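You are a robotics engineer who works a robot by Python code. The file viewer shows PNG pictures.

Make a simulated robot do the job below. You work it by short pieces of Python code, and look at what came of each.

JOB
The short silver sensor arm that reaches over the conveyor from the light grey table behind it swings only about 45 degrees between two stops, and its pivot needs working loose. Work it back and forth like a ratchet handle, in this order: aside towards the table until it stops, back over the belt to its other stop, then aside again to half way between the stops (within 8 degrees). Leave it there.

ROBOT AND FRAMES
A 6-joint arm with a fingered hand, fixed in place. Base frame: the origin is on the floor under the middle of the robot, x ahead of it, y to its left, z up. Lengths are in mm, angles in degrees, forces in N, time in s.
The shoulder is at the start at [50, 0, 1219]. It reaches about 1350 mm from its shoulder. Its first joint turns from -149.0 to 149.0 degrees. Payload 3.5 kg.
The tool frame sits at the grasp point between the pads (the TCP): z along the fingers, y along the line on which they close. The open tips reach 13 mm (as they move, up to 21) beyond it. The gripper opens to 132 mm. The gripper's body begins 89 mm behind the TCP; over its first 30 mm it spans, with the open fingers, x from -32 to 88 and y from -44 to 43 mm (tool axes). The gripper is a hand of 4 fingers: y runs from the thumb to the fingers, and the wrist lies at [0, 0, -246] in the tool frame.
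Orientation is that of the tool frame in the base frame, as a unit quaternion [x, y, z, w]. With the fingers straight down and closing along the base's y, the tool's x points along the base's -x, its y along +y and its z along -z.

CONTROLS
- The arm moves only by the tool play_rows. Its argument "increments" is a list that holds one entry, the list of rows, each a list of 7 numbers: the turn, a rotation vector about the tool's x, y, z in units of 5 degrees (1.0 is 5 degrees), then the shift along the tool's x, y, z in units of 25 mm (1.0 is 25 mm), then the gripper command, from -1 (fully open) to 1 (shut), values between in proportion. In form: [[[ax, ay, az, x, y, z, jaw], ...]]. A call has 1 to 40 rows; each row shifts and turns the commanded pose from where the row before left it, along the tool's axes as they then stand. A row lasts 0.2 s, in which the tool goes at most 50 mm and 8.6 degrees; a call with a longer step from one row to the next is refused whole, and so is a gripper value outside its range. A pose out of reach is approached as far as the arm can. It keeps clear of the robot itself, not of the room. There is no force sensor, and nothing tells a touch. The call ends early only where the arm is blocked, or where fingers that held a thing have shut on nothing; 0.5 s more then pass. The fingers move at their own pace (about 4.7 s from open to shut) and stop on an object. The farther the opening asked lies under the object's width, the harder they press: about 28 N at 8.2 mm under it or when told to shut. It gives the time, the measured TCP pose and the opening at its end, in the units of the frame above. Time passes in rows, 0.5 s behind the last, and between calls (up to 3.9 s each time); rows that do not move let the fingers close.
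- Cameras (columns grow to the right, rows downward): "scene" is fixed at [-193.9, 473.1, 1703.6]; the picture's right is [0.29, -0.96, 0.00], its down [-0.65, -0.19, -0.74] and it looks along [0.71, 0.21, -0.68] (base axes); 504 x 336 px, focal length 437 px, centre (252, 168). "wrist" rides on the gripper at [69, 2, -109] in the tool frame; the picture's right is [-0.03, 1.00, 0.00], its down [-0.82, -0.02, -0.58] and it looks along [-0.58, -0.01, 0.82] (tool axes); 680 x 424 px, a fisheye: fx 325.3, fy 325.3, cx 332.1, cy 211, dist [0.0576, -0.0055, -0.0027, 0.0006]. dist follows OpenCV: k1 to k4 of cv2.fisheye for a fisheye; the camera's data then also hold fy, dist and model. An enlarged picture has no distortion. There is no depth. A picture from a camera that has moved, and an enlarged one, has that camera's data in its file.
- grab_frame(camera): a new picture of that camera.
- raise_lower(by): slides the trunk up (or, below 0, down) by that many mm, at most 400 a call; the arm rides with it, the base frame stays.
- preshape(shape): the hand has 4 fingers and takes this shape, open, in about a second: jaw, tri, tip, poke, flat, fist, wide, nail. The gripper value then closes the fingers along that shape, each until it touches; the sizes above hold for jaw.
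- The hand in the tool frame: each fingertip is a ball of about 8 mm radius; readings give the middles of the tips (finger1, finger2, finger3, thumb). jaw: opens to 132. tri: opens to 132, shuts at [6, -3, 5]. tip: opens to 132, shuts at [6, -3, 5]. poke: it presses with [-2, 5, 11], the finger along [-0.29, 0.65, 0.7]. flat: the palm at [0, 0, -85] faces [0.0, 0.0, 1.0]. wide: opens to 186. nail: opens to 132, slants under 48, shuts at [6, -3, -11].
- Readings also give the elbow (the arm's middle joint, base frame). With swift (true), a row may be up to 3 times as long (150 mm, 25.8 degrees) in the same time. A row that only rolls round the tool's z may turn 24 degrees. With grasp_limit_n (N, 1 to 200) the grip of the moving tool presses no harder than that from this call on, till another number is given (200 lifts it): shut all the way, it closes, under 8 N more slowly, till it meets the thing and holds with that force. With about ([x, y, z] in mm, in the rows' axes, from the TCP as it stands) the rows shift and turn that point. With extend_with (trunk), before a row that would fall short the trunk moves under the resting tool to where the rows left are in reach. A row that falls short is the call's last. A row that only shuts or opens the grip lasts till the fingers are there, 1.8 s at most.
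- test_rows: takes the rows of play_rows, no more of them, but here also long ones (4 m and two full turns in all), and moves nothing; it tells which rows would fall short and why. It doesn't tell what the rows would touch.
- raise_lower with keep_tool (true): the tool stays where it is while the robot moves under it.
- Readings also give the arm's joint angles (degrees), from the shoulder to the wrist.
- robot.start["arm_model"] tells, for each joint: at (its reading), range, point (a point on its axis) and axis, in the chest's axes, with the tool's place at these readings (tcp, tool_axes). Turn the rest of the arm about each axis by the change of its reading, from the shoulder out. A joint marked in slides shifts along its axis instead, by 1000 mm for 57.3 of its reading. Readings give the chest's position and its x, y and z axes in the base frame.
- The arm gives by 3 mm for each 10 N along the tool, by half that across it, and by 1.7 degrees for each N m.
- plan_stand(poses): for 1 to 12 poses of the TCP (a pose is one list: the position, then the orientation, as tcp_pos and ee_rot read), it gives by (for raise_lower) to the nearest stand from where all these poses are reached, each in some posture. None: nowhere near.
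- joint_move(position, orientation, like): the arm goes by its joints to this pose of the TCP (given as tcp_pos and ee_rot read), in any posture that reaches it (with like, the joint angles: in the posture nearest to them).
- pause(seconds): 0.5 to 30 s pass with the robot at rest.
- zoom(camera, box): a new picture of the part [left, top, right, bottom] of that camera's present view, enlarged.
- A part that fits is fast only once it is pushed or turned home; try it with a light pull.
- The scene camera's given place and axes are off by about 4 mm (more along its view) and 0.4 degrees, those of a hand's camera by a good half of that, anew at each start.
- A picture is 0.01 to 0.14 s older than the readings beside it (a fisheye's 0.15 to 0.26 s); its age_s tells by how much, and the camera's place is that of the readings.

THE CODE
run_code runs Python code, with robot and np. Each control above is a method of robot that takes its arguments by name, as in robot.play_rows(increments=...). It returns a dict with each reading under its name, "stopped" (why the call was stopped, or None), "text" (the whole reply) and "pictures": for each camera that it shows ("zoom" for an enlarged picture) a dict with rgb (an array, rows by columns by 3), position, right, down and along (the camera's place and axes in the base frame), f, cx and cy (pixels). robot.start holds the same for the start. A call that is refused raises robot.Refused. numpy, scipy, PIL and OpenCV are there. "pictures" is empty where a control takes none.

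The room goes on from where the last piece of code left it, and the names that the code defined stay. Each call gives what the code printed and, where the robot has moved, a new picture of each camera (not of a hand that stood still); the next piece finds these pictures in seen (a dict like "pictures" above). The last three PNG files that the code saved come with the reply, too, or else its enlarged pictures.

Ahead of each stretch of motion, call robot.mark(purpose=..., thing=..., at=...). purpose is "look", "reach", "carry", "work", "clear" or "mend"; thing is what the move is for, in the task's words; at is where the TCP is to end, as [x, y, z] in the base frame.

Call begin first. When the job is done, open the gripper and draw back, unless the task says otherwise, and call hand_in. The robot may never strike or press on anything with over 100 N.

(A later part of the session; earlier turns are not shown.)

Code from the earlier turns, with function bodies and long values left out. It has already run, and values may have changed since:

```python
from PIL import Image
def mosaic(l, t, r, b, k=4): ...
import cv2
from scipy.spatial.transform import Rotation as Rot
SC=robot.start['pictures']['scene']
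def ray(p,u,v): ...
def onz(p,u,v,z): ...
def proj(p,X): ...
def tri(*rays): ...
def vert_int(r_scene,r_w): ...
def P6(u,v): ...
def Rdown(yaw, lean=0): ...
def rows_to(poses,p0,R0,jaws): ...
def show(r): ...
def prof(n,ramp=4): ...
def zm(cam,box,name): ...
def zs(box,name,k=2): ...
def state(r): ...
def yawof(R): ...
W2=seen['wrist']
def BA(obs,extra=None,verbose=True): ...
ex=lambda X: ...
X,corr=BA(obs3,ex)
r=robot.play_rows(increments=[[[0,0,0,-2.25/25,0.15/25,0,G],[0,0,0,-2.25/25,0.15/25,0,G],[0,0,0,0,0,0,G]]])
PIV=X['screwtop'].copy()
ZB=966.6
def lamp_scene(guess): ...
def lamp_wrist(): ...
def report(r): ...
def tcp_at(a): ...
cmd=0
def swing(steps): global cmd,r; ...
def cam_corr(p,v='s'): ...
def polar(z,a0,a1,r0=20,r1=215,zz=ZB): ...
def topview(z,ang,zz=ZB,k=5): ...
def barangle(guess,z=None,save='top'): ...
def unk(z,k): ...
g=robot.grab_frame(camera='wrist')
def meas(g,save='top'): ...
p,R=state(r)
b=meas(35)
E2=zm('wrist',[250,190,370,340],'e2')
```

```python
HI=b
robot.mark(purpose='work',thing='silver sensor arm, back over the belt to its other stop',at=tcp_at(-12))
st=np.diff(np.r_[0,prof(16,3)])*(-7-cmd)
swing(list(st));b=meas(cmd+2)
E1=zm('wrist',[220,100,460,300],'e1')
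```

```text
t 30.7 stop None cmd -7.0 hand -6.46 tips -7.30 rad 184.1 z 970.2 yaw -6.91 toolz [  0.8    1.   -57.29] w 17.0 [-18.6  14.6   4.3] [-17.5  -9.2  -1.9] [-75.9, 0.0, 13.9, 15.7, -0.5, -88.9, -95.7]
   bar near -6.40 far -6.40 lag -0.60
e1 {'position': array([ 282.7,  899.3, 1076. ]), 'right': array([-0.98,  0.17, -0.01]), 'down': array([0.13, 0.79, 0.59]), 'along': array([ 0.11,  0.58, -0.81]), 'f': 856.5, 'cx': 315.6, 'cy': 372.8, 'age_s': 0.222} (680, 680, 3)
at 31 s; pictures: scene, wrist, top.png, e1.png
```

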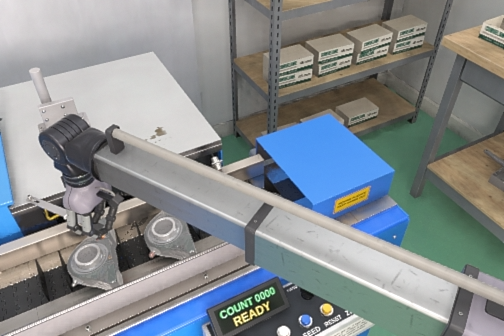

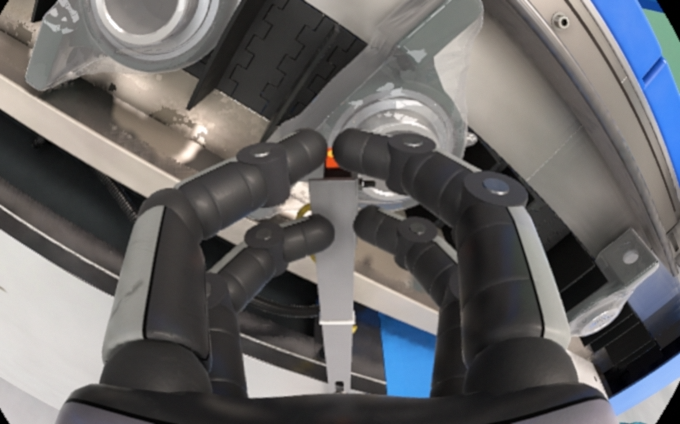

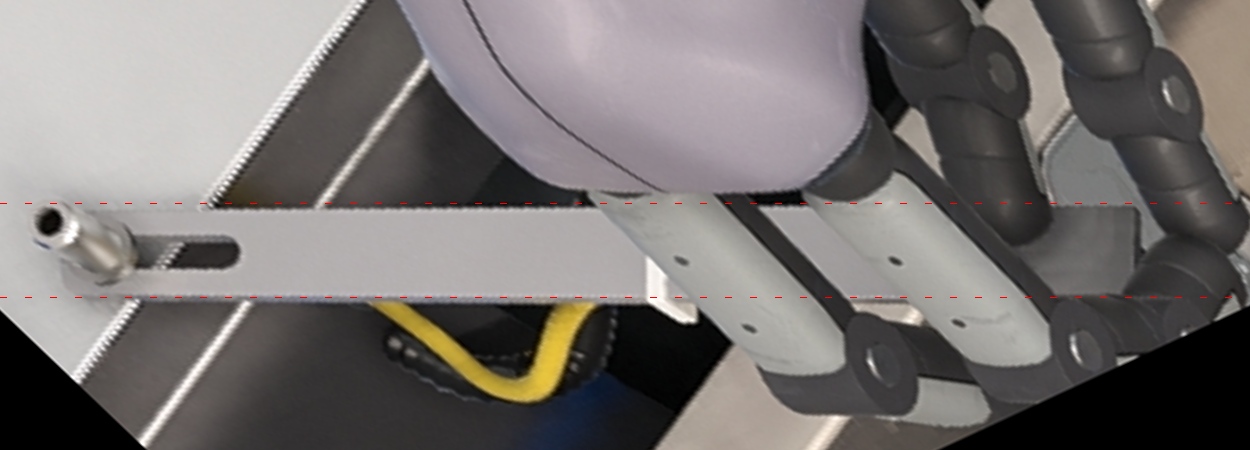

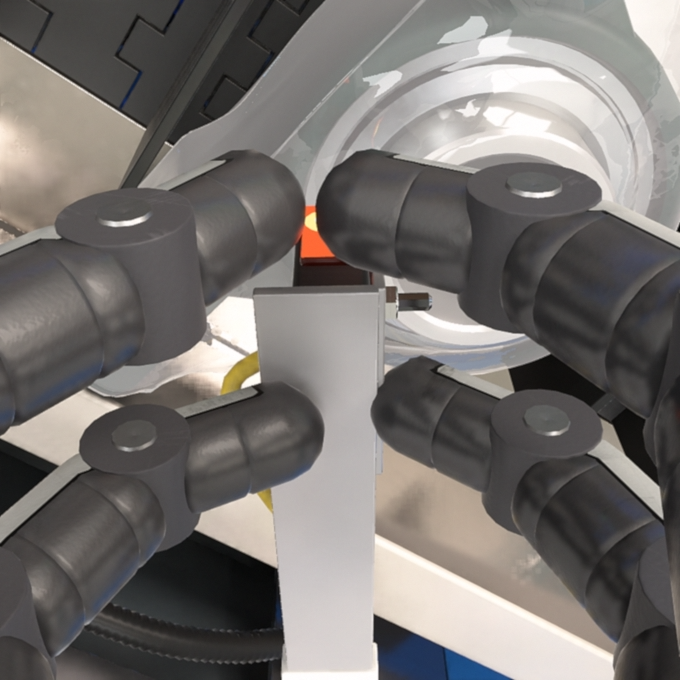

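```python
a=tcp_at(cmd);a[2]=961.5
robot.mark(purpose='mend',thing='grip on the silver sensor arm',at=a)
r=robot.play_rows(increments=[[[0,0,0,0,0,0,0.52]]]);report(r)
r=robot.raise_lower(by=-6);report(r)
E1=zm('wrist',[220,100,460,300],'e1')
b=meas(-6)
```

```text
t 32.0 stop None cmd -7.0 hand -8.20 tips -9.90 rad 183.4 z 971.3 yaw -6.58 toolz [  0.58   1.26 -57.28] w 32.2 [-18.6  24.4   5.1] [-18.  -13.5  -0.2] [-76.0, 0.0, 13.9, 15.7, -0.4, -88.8, -95.8]
t 32.9 stop the arm was blocked; the commanded pose is now the measured one cmd -7.0 hand -7.97 tips -7.42 rad 182.9 z 969.8 yaw -6.27 toolz [  3.14   3.19 -57.12] w 35.1 [-18.6  24.4   5.1] [-18.3 -27.7   0.7] [-76.5, 0.0, 13.7, 15.5, -2.3, -86.4, -95.6]
e1 {'position': array([ 277.1,  897.7, 1073. ]), 'right': array([-0.99,  0.16, -0.05]), 'down': array([0.1 , 0.77, 0.63]), 'along': array([ 0.14,  0.61, -0.78]), 'f': 856.5, 'cx': 315.6, 'cy': 372.8, 'age_s': 0.233} (680, 680, 3)
   bar near -0.50 far -9.95 lag -6.50
at 33 s; pictures: scene, wrist, e1.png, top.png
```

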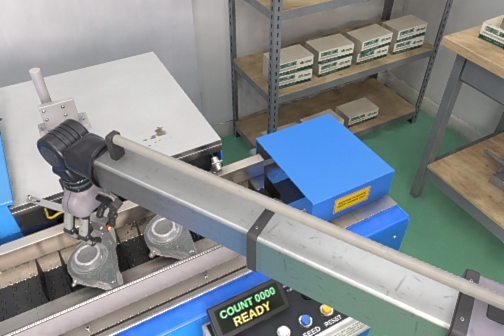

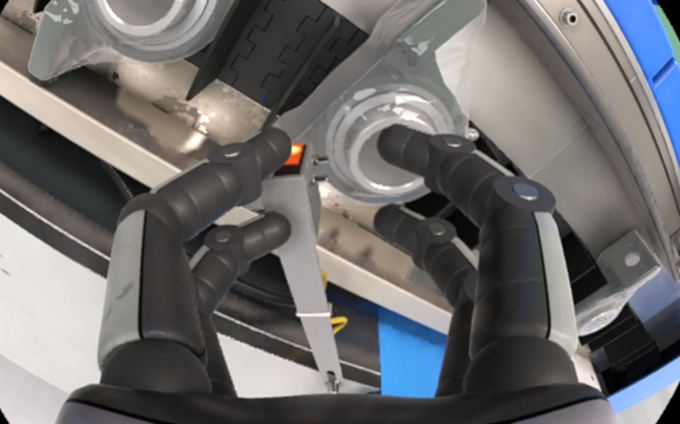

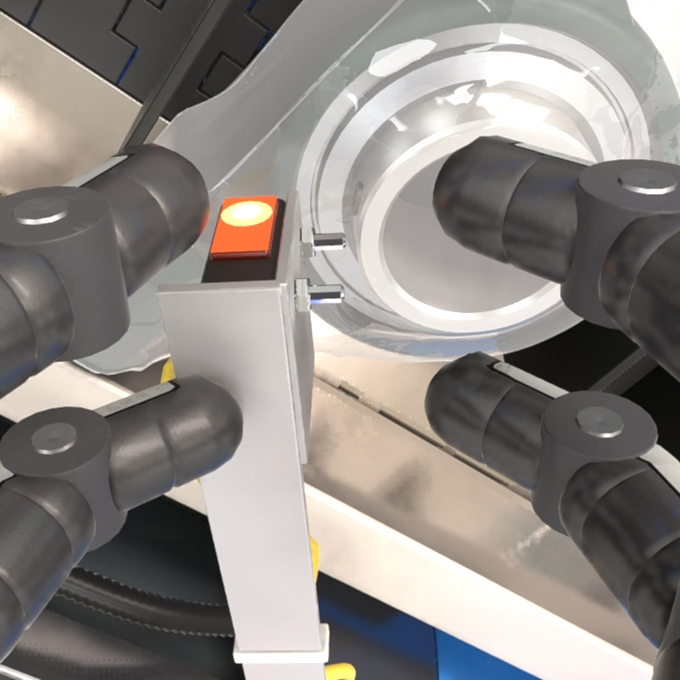

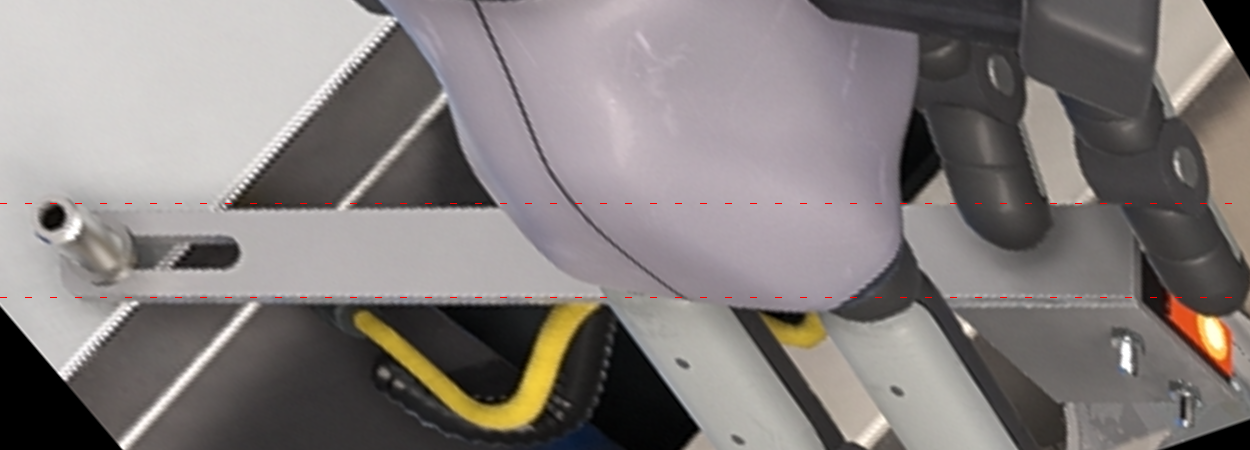

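```python
print(r['text'])
p,R=state(r)
robot.mark(purpose='mend',thing='grip on the silver sensor arm',at=[float(p[0]),float(p[1]),float(p[2]+10)])
r=robot.raise_lower(by=13);print(r['text']);report(r)
E1=zm('wrist',[220,100,460,300],'e1')
b=meas(-1)
```

```text
t: 32.9
tcp_pos: [292.1, 971.0, 969.8]
ee_rot: [-0.656, 0.754, 0.003, 0.039]
grip_width: 35.1
shape: jaw
fingertips: [[17.4, 23.5, 5.4], [-18.6, 24.4, 5.1], [-18.3, -27.7, 0.7], [18.0, -23.8, 5.3]]
joint angles: [-76.5, 0.0, 13.7, 15.5, -2.3, -86.4, -95.6]
elbow: [256.6, 862.4, 1213.4]
trunk travel left (down, up): [-876.0, 94.0]
chest position: [-1.3, -4.2, 1211.7]
chest axes: [[1.0, 0.0, 0.0015], [0.0, 1.0, 0.0038], [-0.0015, -0.0038, 1.0]]
stopped: the arm was blocked; the commanded pose is now the measured one
t: 34.0
tcp_pos: [294.0, 972.2, 979.7]
ee_rot: [-0.655, 0.755, 0.003, 0.025]
grip_width: 30.4
shape: jaw
fingertips: [[17.4, 23.5, 5.4], [-18.6, 24.4, 5.1], [-17.6, -30.9, 9.0], [18.0, -23.8, 5.3]]
joint angles: [-76.3, 0.0, 13.8, 15.6, -1.5, -87.5, -95.6]
elbow: [260.9, 866.9, 1225.6]
trunk travel left (down, up): [-889.0, 81.0]
chest position: [-0.6, -1.0, 1223.6]
chest axes: [[1.0, 0.0, 0.0004], [0.0, 1.0, 0.001], [-0.0004, -0.001, 1.0]]
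t 34.0 stop None cmd -7.0 hand -7.42 tips -6.33 rad 181.4 z 979.7 yaw -6.48 toolz [  1.94   2.14 -57.23] w 30.4 [-18.6  24.4   5.1] [-17.6 -30.9   9. ] [-76.3, 0.0, 13.8, 15.6, -1.5, -87.5, -95.6]
e1 {'position': array([ 281.4,  900.9, 1083.9]), 'right': array([-0.99,  0.17, -0.03]), 'down': array([0.11, 0.78, 0.61]), 'along': array([ 0.12,  0.6 , -0.79]), 'f': 856.5, 'cx': 315.6, 'cy': 372.8, 'age_s': 0.215} (680, 680, 3)
   bar near -0.25 far -4.65 lag -6.75
at 34 s; pictures: scene, wrist, e1.png, top.png
```

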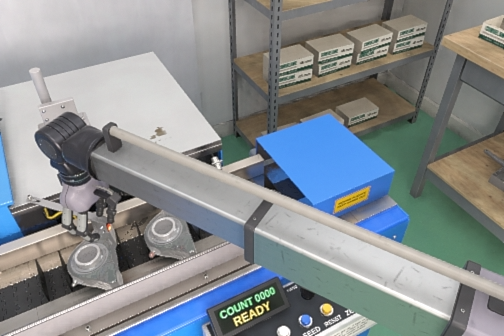

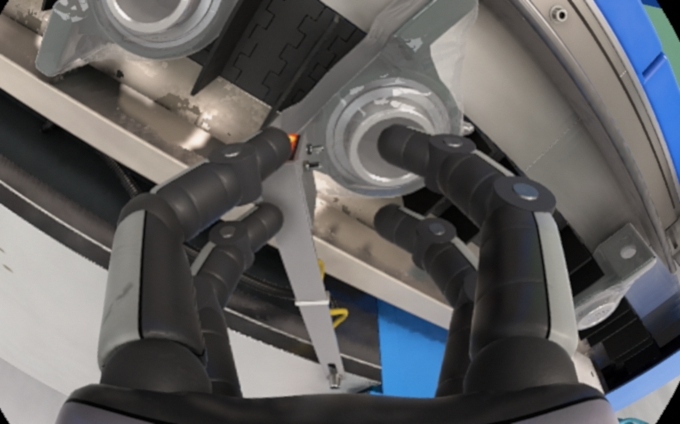

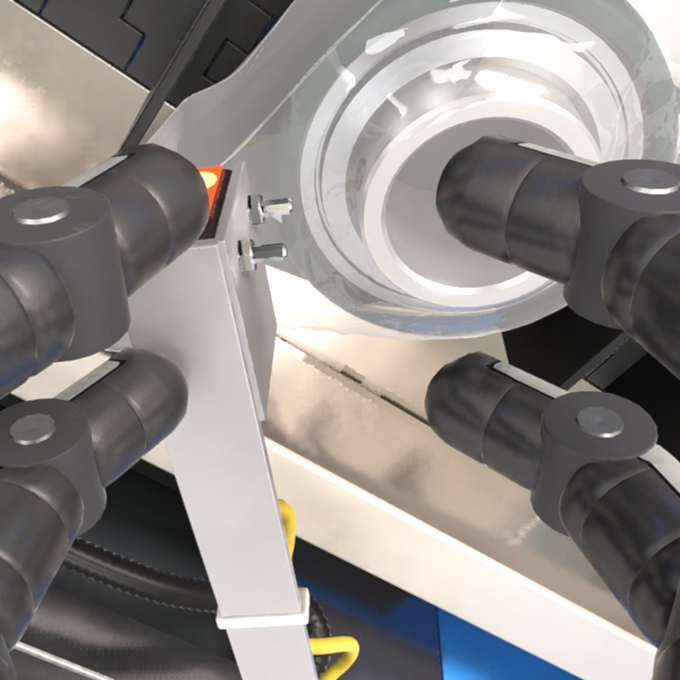

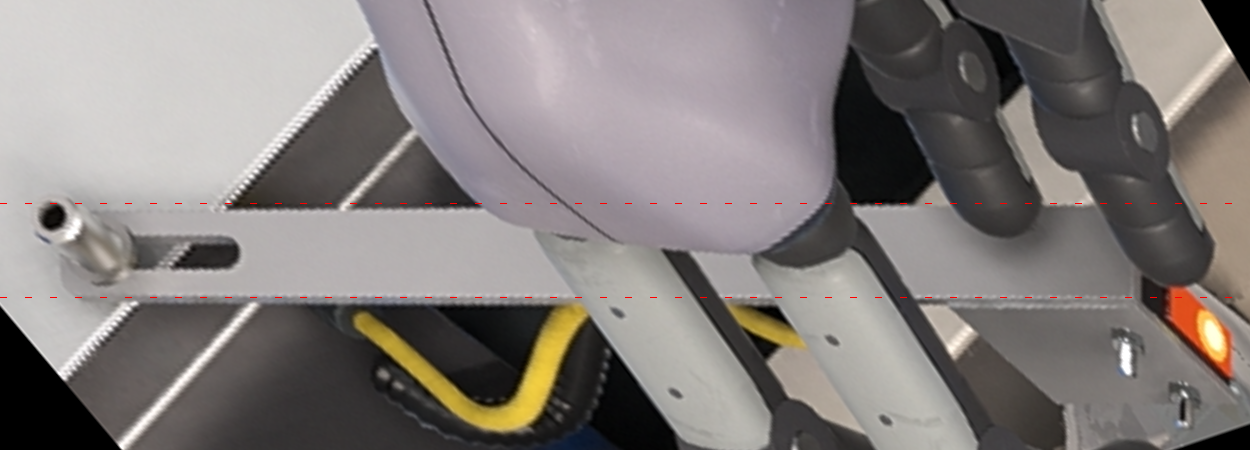

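```python
r=robot.pause(seconds=0.5);print(r['text']);report(r)
p,R=state(r);print([p+R.apply(t) for t in r['fingertips']])
E1=zm('wrist',[220,100,460,300],'e1')
b=meas(-1)
print(robot.test_rows(increments=[[[0,0,0,0,0,0,.5]]])['text'])
```

```text
t: 34.5
tcp_pos: [295.1, 972.7, 979.7]
ee_rot: [-0.654, 0.756, 0.003, 0.021]
grip_width: 32.8
shape: jaw
fingertips: [[17.4, 23.5, 5.4], [-18.6, 24.4, 5.1], [-17.2, -30.9, 6.4], [18.0, -23.8, 5.3]]
joint angles: [-76.1, 0.0, 13.8, 15.6, -1.1, -87.9, -95.6]
elbow: [263.1, 867.9, 1223.8]
trunk travel left (down, up): [-889.0, 81.0]
chest position: [-0.5, -0.0, 1224.2]
chest axes: [[1.0, 0.0, -0.0002], [0.0, 1.0, 0.0001], [0.0002, -0.0001, 1.0]]
t 34.5 stop None cmd -7.0 hand -7.09 tips -6.01 rad 180.8 z 979.7 yaw -6.65 toolz [  1.6    1.83 -57.25] w 32.8 [-18.6  24.4   5.1] [-17.2 -30.9   6.4] [-76.1, 0.0, 13.8, 15.6, -1.1, -87.9, -95.6]
[array([269.51, 959.05, 973.14]), array([273.77, 994.78, 974.71]), array([328.31, 985.46, 974.63]), array([316.21, 951.63, 974.31])]
e1 {'position': array([ 281.4,  902.3, 1085. ]), 'right': array([-0.99,  0.17, -0.02]), 'down': array([0.12, 0.79, 0.61]), 'along': array([ 0.12,  0.6 , -0.79]), 'f': 856.5, 'cx': 315.6, 'cy': 372.8, 'age_s': 0.227} (680, 680, 3)
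   bar near -0.30 far -3.90 lag -6.70
every row is in reach
fingertips at the last pose, as now bent (base frame): [[268.0, 959.0, 972.0], [273.0, 994.0, 973.0], [328.0, 987.0, 972.0], [316.0, 952.0, 973.0]]
at 35 s; pictures: scene, wrist, e1.png, top.png
```

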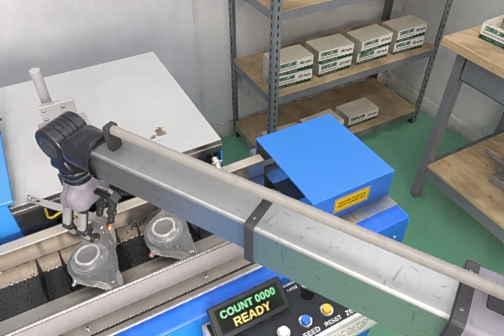

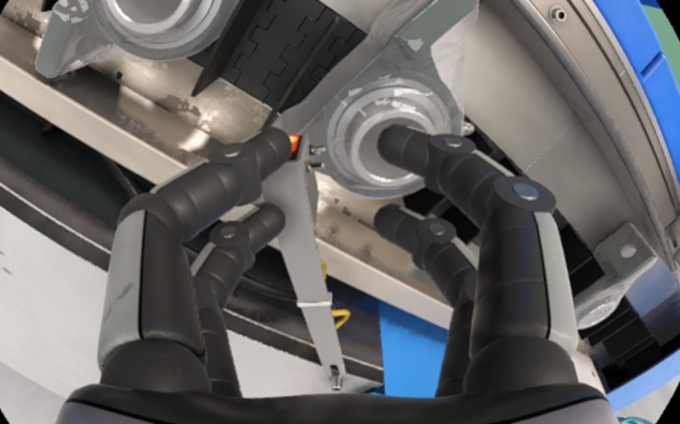

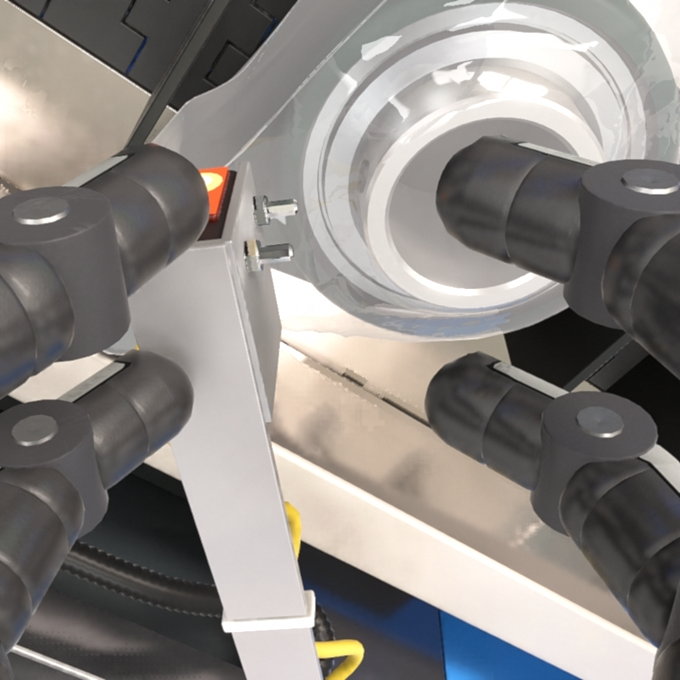

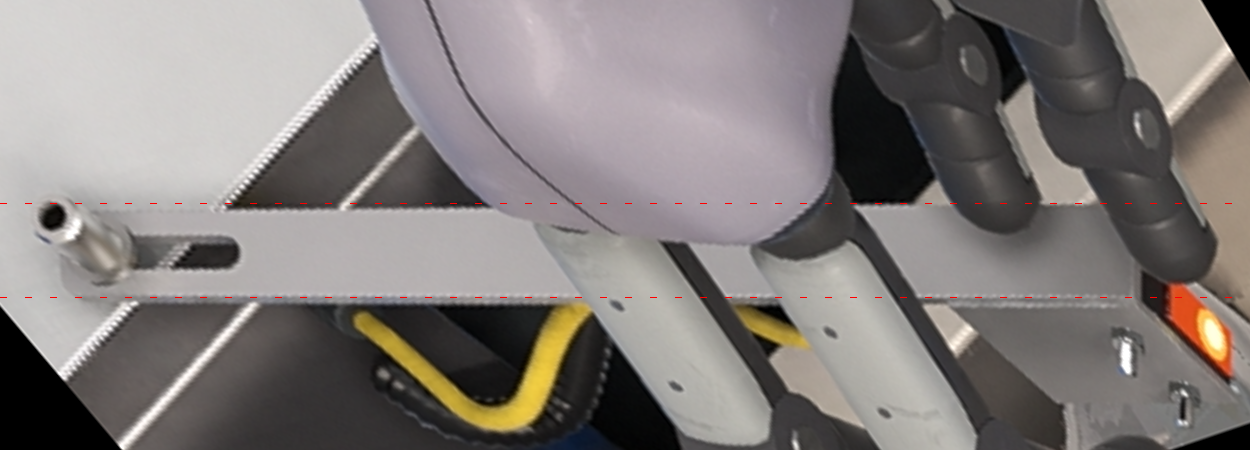

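```python
cmd=-0.3
tgt=np.array(tcp_at(cmd));tgt[2]=979.4
Rt=Rdown(88.4+cmd)
S=[.2,.55,.85,1]
dv=(R.inv()*Rt).as_rotvec()
poses=[(p+(tgt-p)*a,R*Rot.from_rotvec(dv*a)) for a in S]
rows=rows_to(poses,p,R,[.36]*4)
t=robot.test_rows(increments=[rows]);print(tgt,t['text'])
if 'would fall short' not in t['text']:
    robot.mark(purpose='mend',thing='grip on the silver sensor arm',at=[float(tgt[0]),float(tgt[1]),961])
    r=robot.play_rows(increments=[rows]);print(r['text']);report(r)
    p,R=state(r);print([p+R.apply(t) for t in r['fingertips']])
    E1=zm('wrist',[220,100,460,300],'e1')
    b=meas(-1)
```

```text
[318.28 965.36 979.4 ] every row is in reach
fingertips at the last pose, as now bent (base frame): [[293.0, 948.0, 973.0], [294.0, 984.0, 973.0], [349.0, 983.0, 971.0], [341.0, 947.0, 973.0]]
t: 35.7
tcp_pos: [316.4, 964.9, 978.3]
ee_rot: [-0.696, 0.718, -0.001, -0.004]
grip_width: 42.3
shape: jaw
fingertips: [[18.4, 29.4, 4.5], [-18.9, 28.6, 4.6], [-17.8, -28.7, 5.1], [17.5, -29.4, 4.7]]
joint angles: [-74.5, 0.0, 14.1, 15.9, 0.1, -90.4, -103.7]
elbow: [291.0, 870.6, 1224.9]
joints allow a turn about the tool's z of: [270.0, -60.0]
trunk travel left (down, up): [-889.0, 81.0]
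chest position: [-0.7, -0.0, 1224.4]
chest axes: [[1.0, 0.0, 0.0], [0.0, 1.0, 0.0001], [0.0, -0.0001, 1.0]]
t 35.7 stop None cmd -0.3 hand -0.87 tips -0.86 rad 186.5 z 978.3 yaw -0.18 toolz [ -0.25  -0.4  -57.3 ] w 42.3 [-18.9  28.6   4.6] [-17.8 -28.7   5.1] [-74.5, 0.0, 14.1, 15.9, 0.1, -90.4, -103.7]
[array([286.42, 947.39, 974.05]), array([288.38, 984.65, 973.68]), array([345.62, 981.76, 972.95]), array([345.22, 946.46, 973.6 ])]
e1 {'position': array([ 313.9,  897.7, 1087.8]), 'right': array([-1.  ,  0.06,  0.  ]), 'down': array([0.05, 0.82, 0.57]), 'along': array([ 0.03,  0.57, -0.82]), 'f': 856.5, 'cx': 315.6, 'cy': 372.8, 'age_s': 0.232} (680, 680, 3)
   bar near -0.35 far -0.25 lag 0.05
at 36 s; pictures: scene, wrist, e1.png, top.png
```

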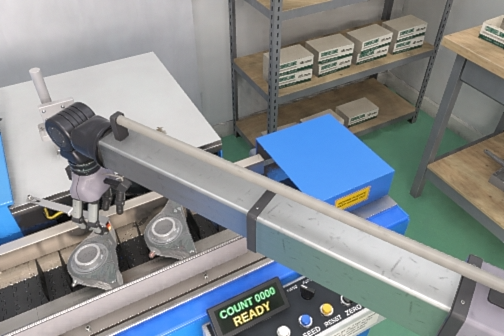

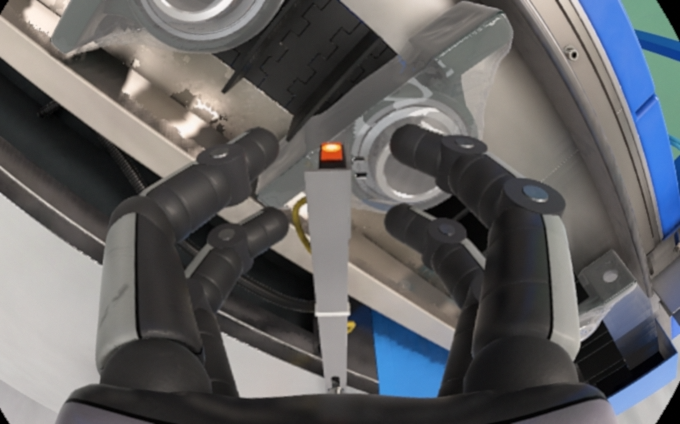

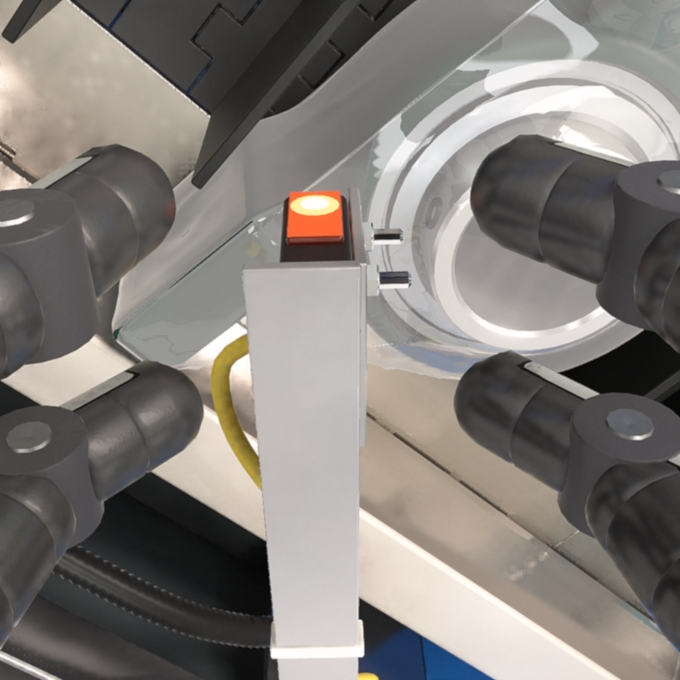

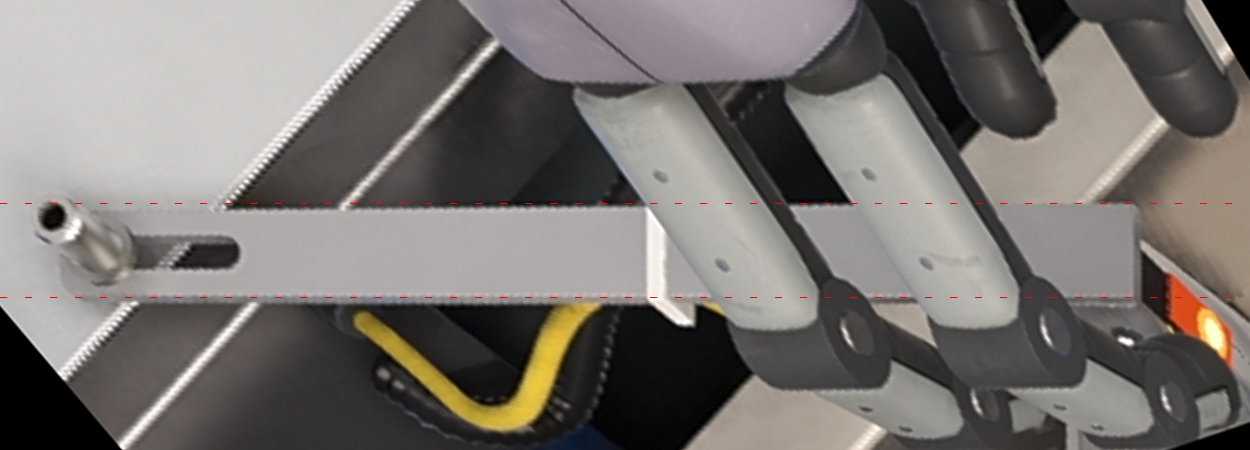

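```python
ring,_=tri(corr('s',ray(SC,*P6(524,520))),corr('w2',ray(W2,411,136)));print('bearing top',ring)
assert ring[2]<935
robot.mark(purpose='mend',thing='grip on the silver sensor arm',at=[318,965,960])
r=robot.raise_lower(by=-18);report(r)
if not r['stopped']:
    G=0.80
    r=robot.play_rows(increments=[[[0,0,0,0,0,0,G]]]);report(r)
E1=zm('wrist',[220,100,460,300],'e1')
b=meas(-1)
```

```text
bearing top [259.6  992.05 905.12]
t 36.6 stop None cmd -0.3 hand -0.47 tips -0.46 rad 186.7 z 961.1 yaw -0.18 toolz [ -0.17  -0.32 -57.3 ] w 42.3 [-18.9  28.6   4.6] [-17.8 -28.7   5.1] [-74.5, 0.0, 14.1, 15.9, 0.1, -90.4, -103.7]
t 38.1 stop None cmd -0.3 hand -0.56 tips -0.63 rad 186.5 z 961.1 yaw -0.18 toolz [ -0.25  -0.4  -57.3 ] w 13.5 [-18.   15.4   4.8] [-18.1 -15.    5. ] [-74.5, 0.0, 14.1, 15.9, 0.2, -90.4, -103.7]
e1 {'position': array([ 314.2,  898.5, 1069.5]), 'right': array([-1.  ,  0.06,  0.01]), 'down': array([0.05, 0.82, 0.57]), 'along': array([ 0.03,  0.57, -0.82]), 'f': 856.5, 'cx': 315.6, 'cy': 372.8, 'age_s': 0.244} (680, 680, 3)
   bar near -0.30 far 3.10 lag 0.00
at 38 s; pictures: scene, wrist, e1.png, top.png
```

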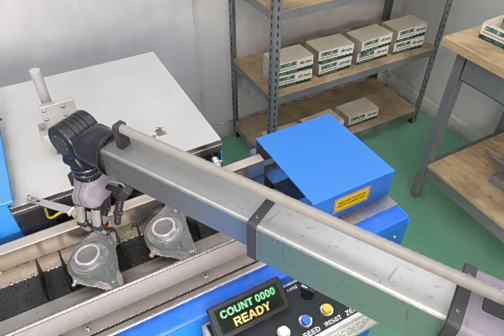

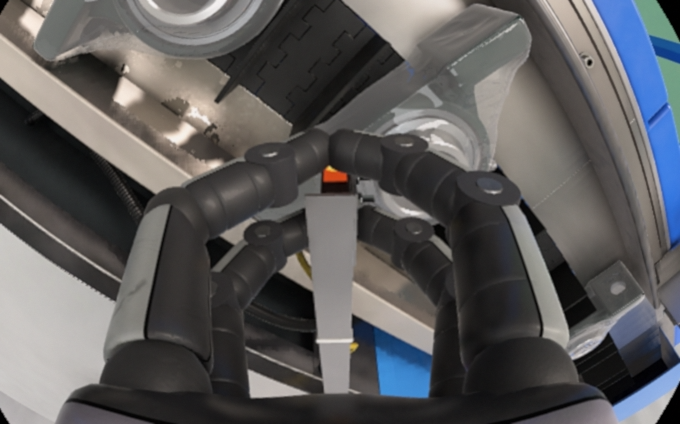

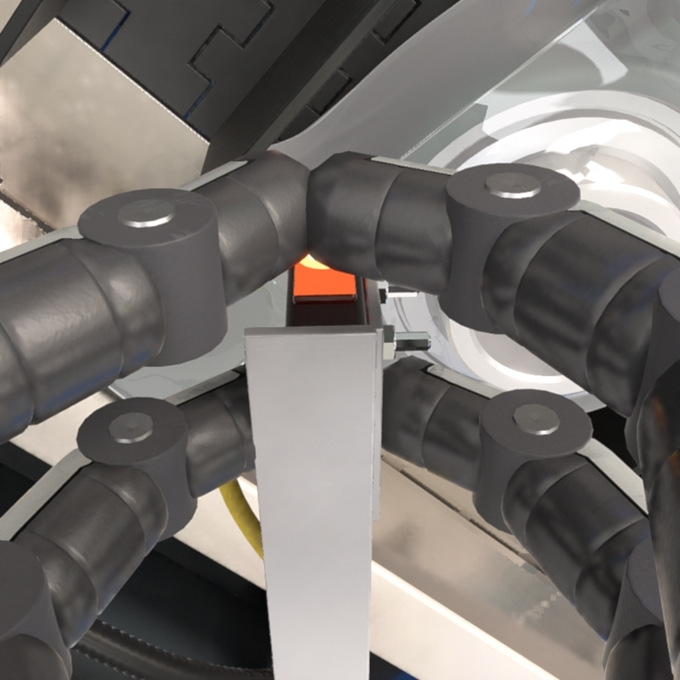

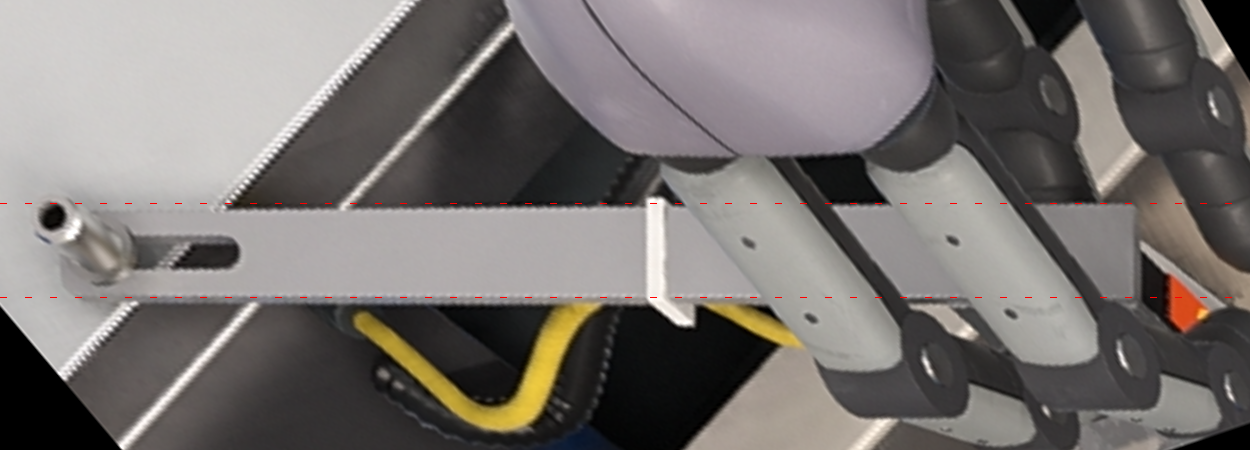

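```python
robot.mark(purpose='work',thing='silver sensor arm, back over the belt to its other stop',at=[*tcp_at(-13)[:2],961])
swing([-1.2,-2.5,-2.5,-2.5,-1.5,-1]);b=meas(-9)
E1=zm('wrist',[220,100,460,300],'e1')
```

```text
t 39.8 stop None cmd -11.5 hand -10.74 tips -10.75 rad 185.3 z 959.6 yaw -11.22 toolz [  0.04  -0.41 -57.3 ] w 13.9 [-18.2  15.3   5.2] [-18.1 -15.2   6.1] [-76.6, 0.0, 14.0, 15.7, -0.1, -90.4, -90.6]
   bar near -9.15 far -15.60 lag -2.35
e1 {'position': array([ 264.9,  904.6, 1069.1]), 'right': array([-0.97,  0.25, -0.  ]), 'down': array([0.2 , 0.79, 0.57]), 'along': array([ 0.14,  0.55, -0.82]), 'f': 856.5, 'cx': 315.6, 'cy': 372.8, 'age_s': 0.218} (680, 680, 3)
at 40 s; pictures: scene, wrist, top.png, e1.png
```

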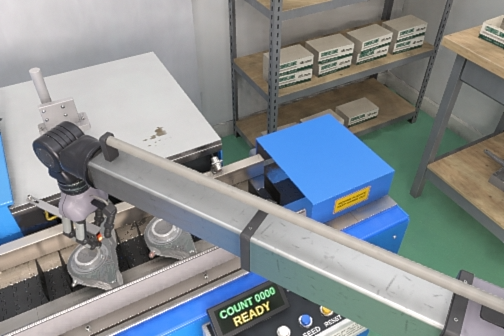

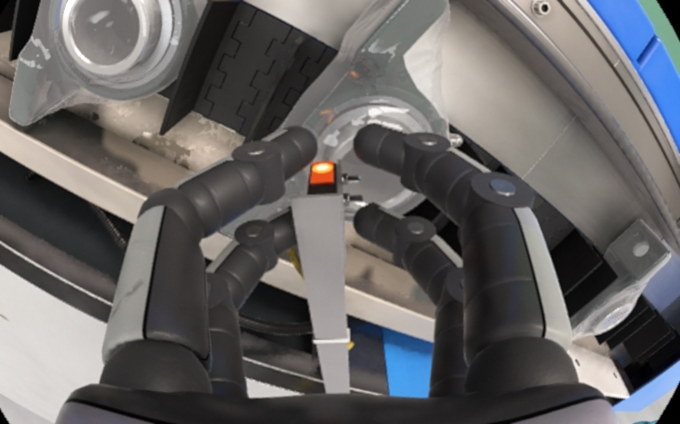

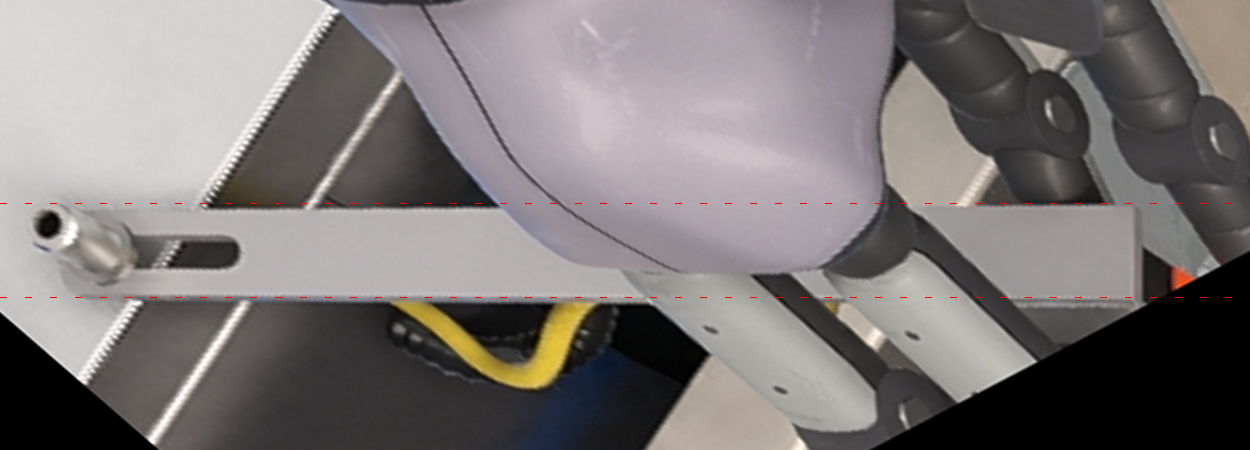

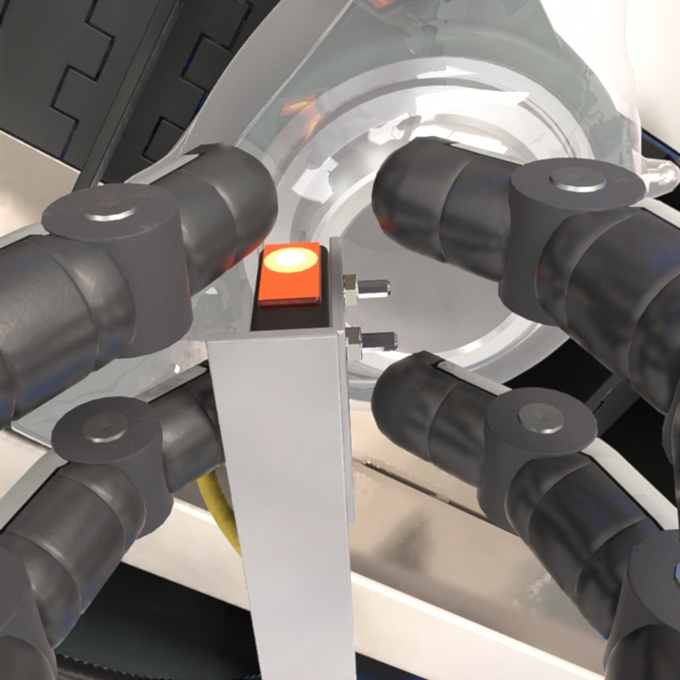

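```python
swing([-1.25,-1.25]);b=meas(-10)
E1=zm('wrist',[220,100,460,300],'e1')
```

```text
t 40.7 stop None cmd -14.0 hand -12.58 tips -12.00 rad 186.8 z 960.2 yaw -14.25 toolz [ -0.14  -0.39 -57.3 ] w 14.5 [-18.2  15.3   5.2] [-17.8 -19.1   6. ] [-77.1, 0.0, 14.0, 15.7, -0.1, -90.3, -87.2]
   bar near -9.85 far -4.15 lag -4.15
e1 {'position': array([ 254. ,  906.9, 1068.4]), 'right': array([-0.96,  0.3 , -0.  ]), 'down': array([0.24, 0.78, 0.57]), 'along': array([ 0.17,  0.55, -0.82]), 'f': 856.5, 'cx': 315.6, 'cy': 372.8, 'age_s': 0.222} (680, 680, 3)
at 41 s; pictures: scene, wrist, top.png, e1.png
```

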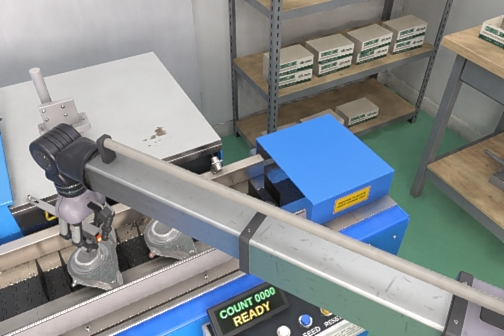

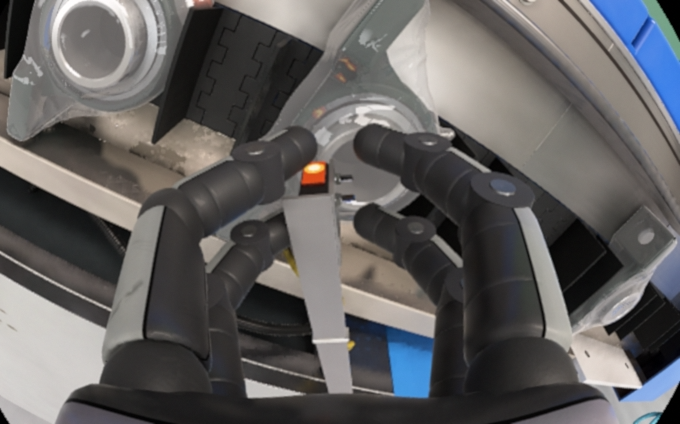

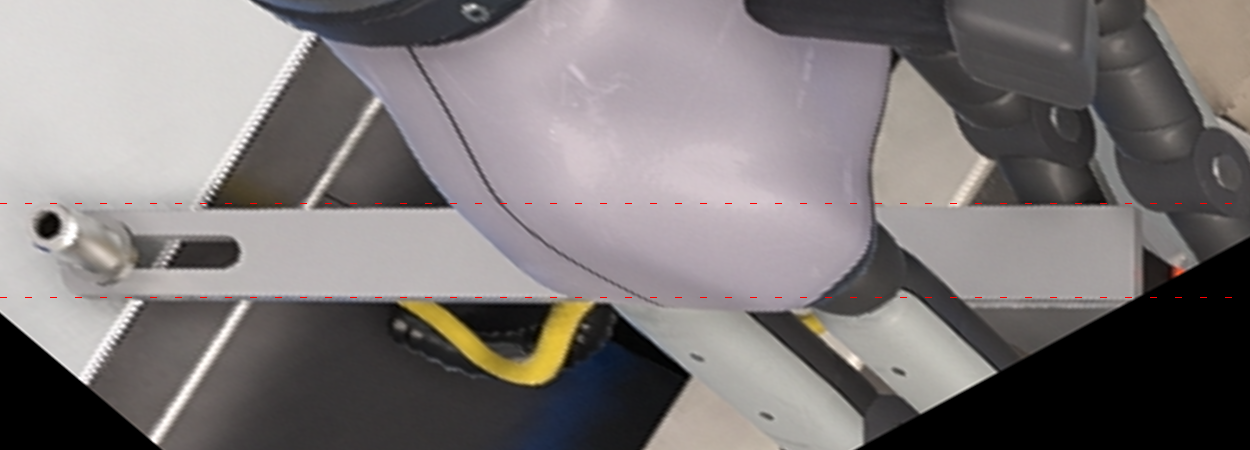

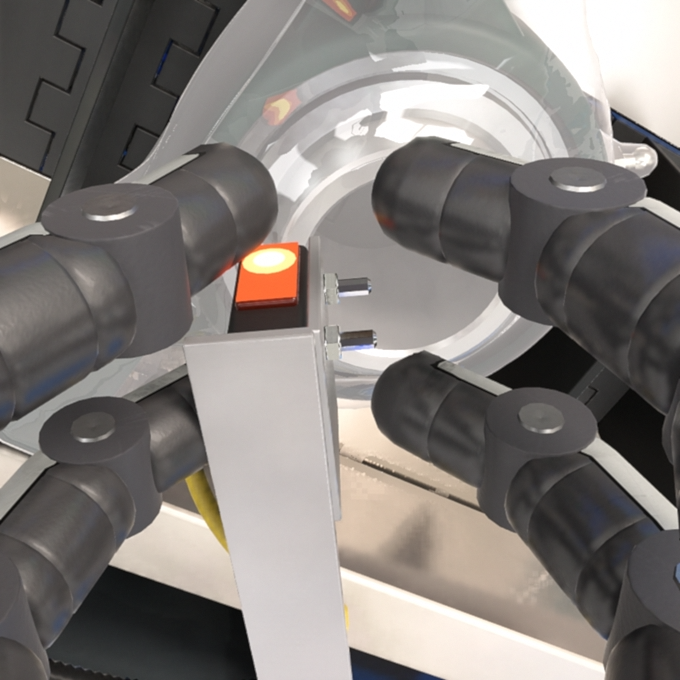

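```python
LO=b;MID=(HI+LO)/2;print(MID)
robot.mark(purpose='work',thing='silver sensor arm, aside to half way between the stops',at=[*tcp_at(MID+1)[:2],961])
st=np.diff(np.r_[0,prof(12,3)])*(MID+1.0-cmd)
swing(list(st));b=meas(MID)
E1=zm('wrist',[220,100,460,300],'e1')
```

```text
12.5000000000001
t 43.6 stop None cmd 13.5 hand 13.04 tips 13.30 rad 185.2 z 960.4 yaw 13.69 toolz [ -0.52  -0.46 -57.3 ] w 14.1 [-17.9  13.3   5.2] [-19.  -15.1   4.2] [-71.9, 0.0, 14.7, 16.4, 0.2, -90.6, -120.1]
   bar near 13.70 far 13.80 lag -0.20
e1 {'position': array([ 378.6,  903.6, 1069.3]), 'right': array([-0.98, -0.18,  0.01]), 'down': array([-0.15,  0.81,  0.57]), 'along': array([-0.11,  0.56, -0.82]), 'f': 856.5, 'cx': 315.6, 'cy': 372.8, 'age_s': 0.236} (680, 680, 3)
at 44 s; pictures: scene, wrist, top.png, e1.png
```

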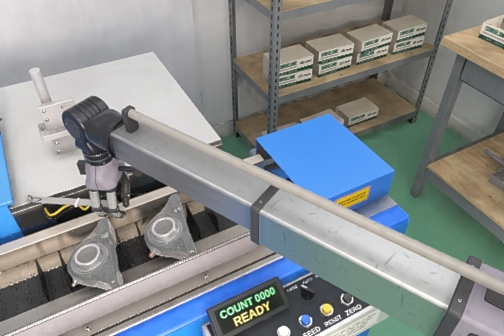

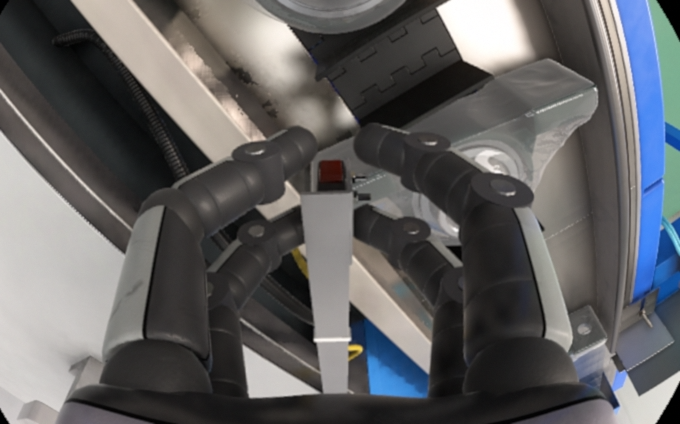

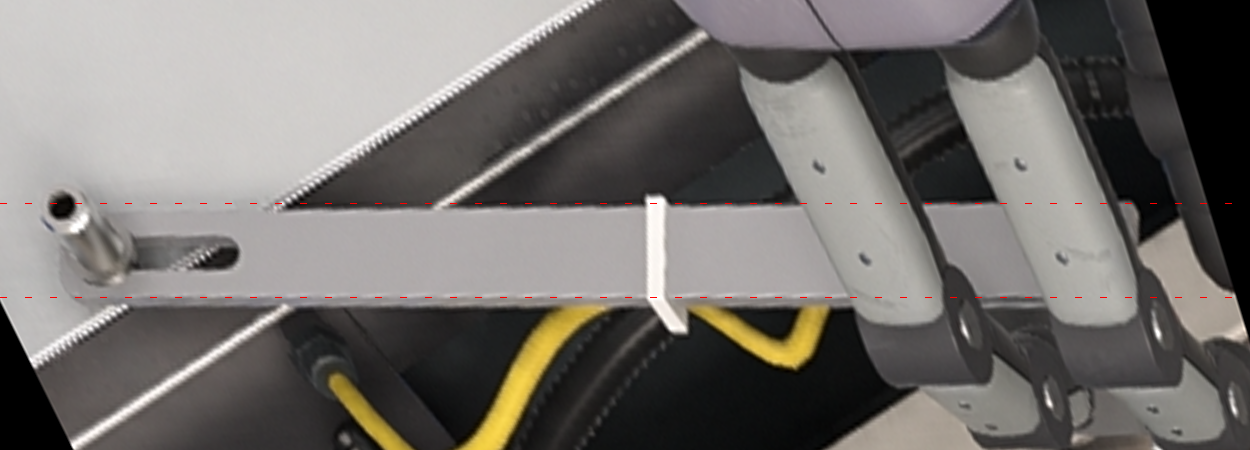

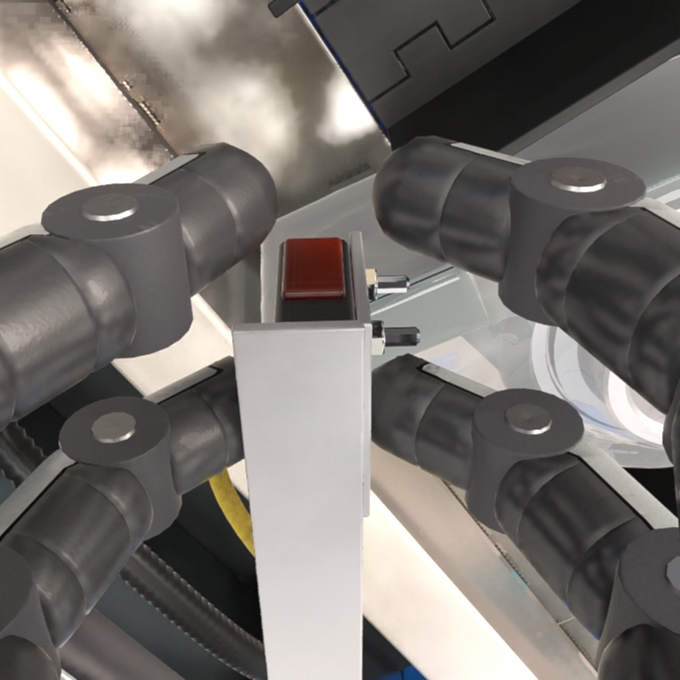

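```python
p,R=state(r)
robot.mark(purpose='clear',thing='silver sensor arm',at=[float(p[0]),float(p[1]),1045])
r=robot.play_rows(increments=[[[0,0,0,0,0,0,0.1]]]);report(r)
f=np.array(r['fingertips']);print(f)
b=meas(MID)
if np.abs(f[:,1]).min()>28 and abs(b-MID)<3:
    r=robot.raise_lower(by=85);report(r)
    p,R=state(r)
    u=np.r_[p[:2]-[50,0],0];u/=np.linalg.norm(u)
    tgt=p-160*u
    robot.mark(purpose='clear',thing='silver sensor arm',at=[float(x) for x in tgt])
    Rn=Rdown(yawof(R))
    rows=rows_to([(p+(tgt-p)*a,Rn) for a in prof(9,3)],p,Rn,[-1]*9)
    r=robot.play_rows(increments=[rows]);show(r)
    b=meas(MID)
```

```text
t 44.6 stop None cmd 13.5 hand 13.50 tips 13.25 rad 186.5 z 959.4 yaw 13.62 toolz [ -0.36  -0.45 -57.3 ] w 59.2 [-17.7  38.4   4.1] [-17.4 -36.8   5.4] [-71.9, 0.0, 14.7, 16.4, 0.1, -90.5, -120.0]
[[ 18.7  36.6   5.5]
 [-17.7  38.4   4.1]
 [-17.4 -36.8   5.4]
 [ 17.9 -38.    3.9]]
   bar near 13.75 far 13.75 lag -0.25
t 46.2 stop None cmd 13.5 hand 13.65 tips 13.42 rad 186.4 z 1045.7 yaw 13.53 toolz [ -0.11  -0.5  -57.3 ] w 59.2 [-18.1  38.2   5.5] [-17.4 -36.8   5.4] [-71.9, 0.0, 14.7, 16.4, 0.1, -90.5, -120.0]
{'t': 48.3, 'stopped': None, 'tcp_pos': [317.1, 817.3, 1044.5], 'ee_rot': [0.776, -0.63, 0.0, 0.004], 'grip_width': 131.0, 'fingertips': [[17.6, 74.0, 4.9], [-18.1, 73.9, 5.4], [-17.7, -74.3, 5.7], [17.5, -74.5, 5.0]], 'joint angles': [-71.8, 0.0, 10.1, 11.8, 0.1, -90.5, -120.0], 'chest position': [-0.3, 0.5, 1291.4]}
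   bar near 13.75 far 13.75 lag -0.25
at 48 s; pictures: scene, wrist, top.png
```

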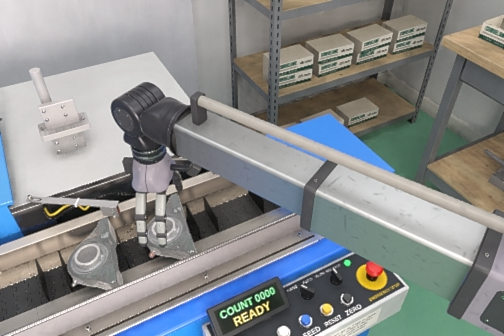

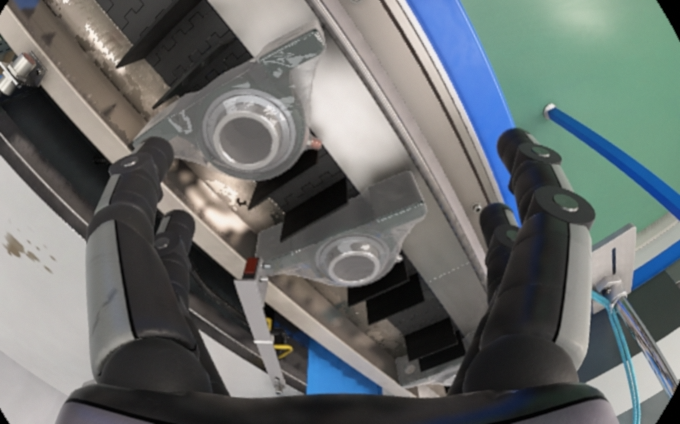

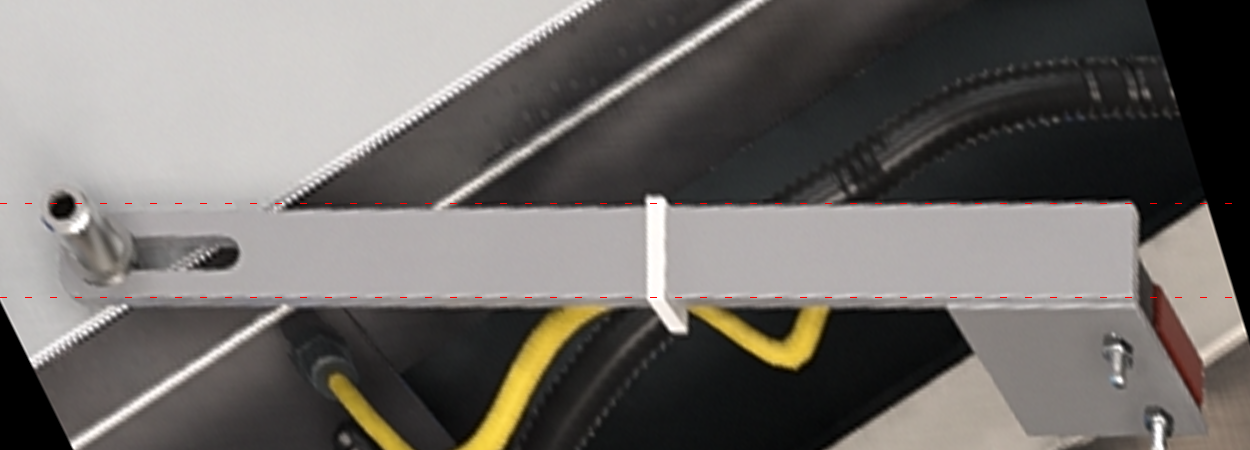

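Request:
hand_in()

```text
Handed in.
```

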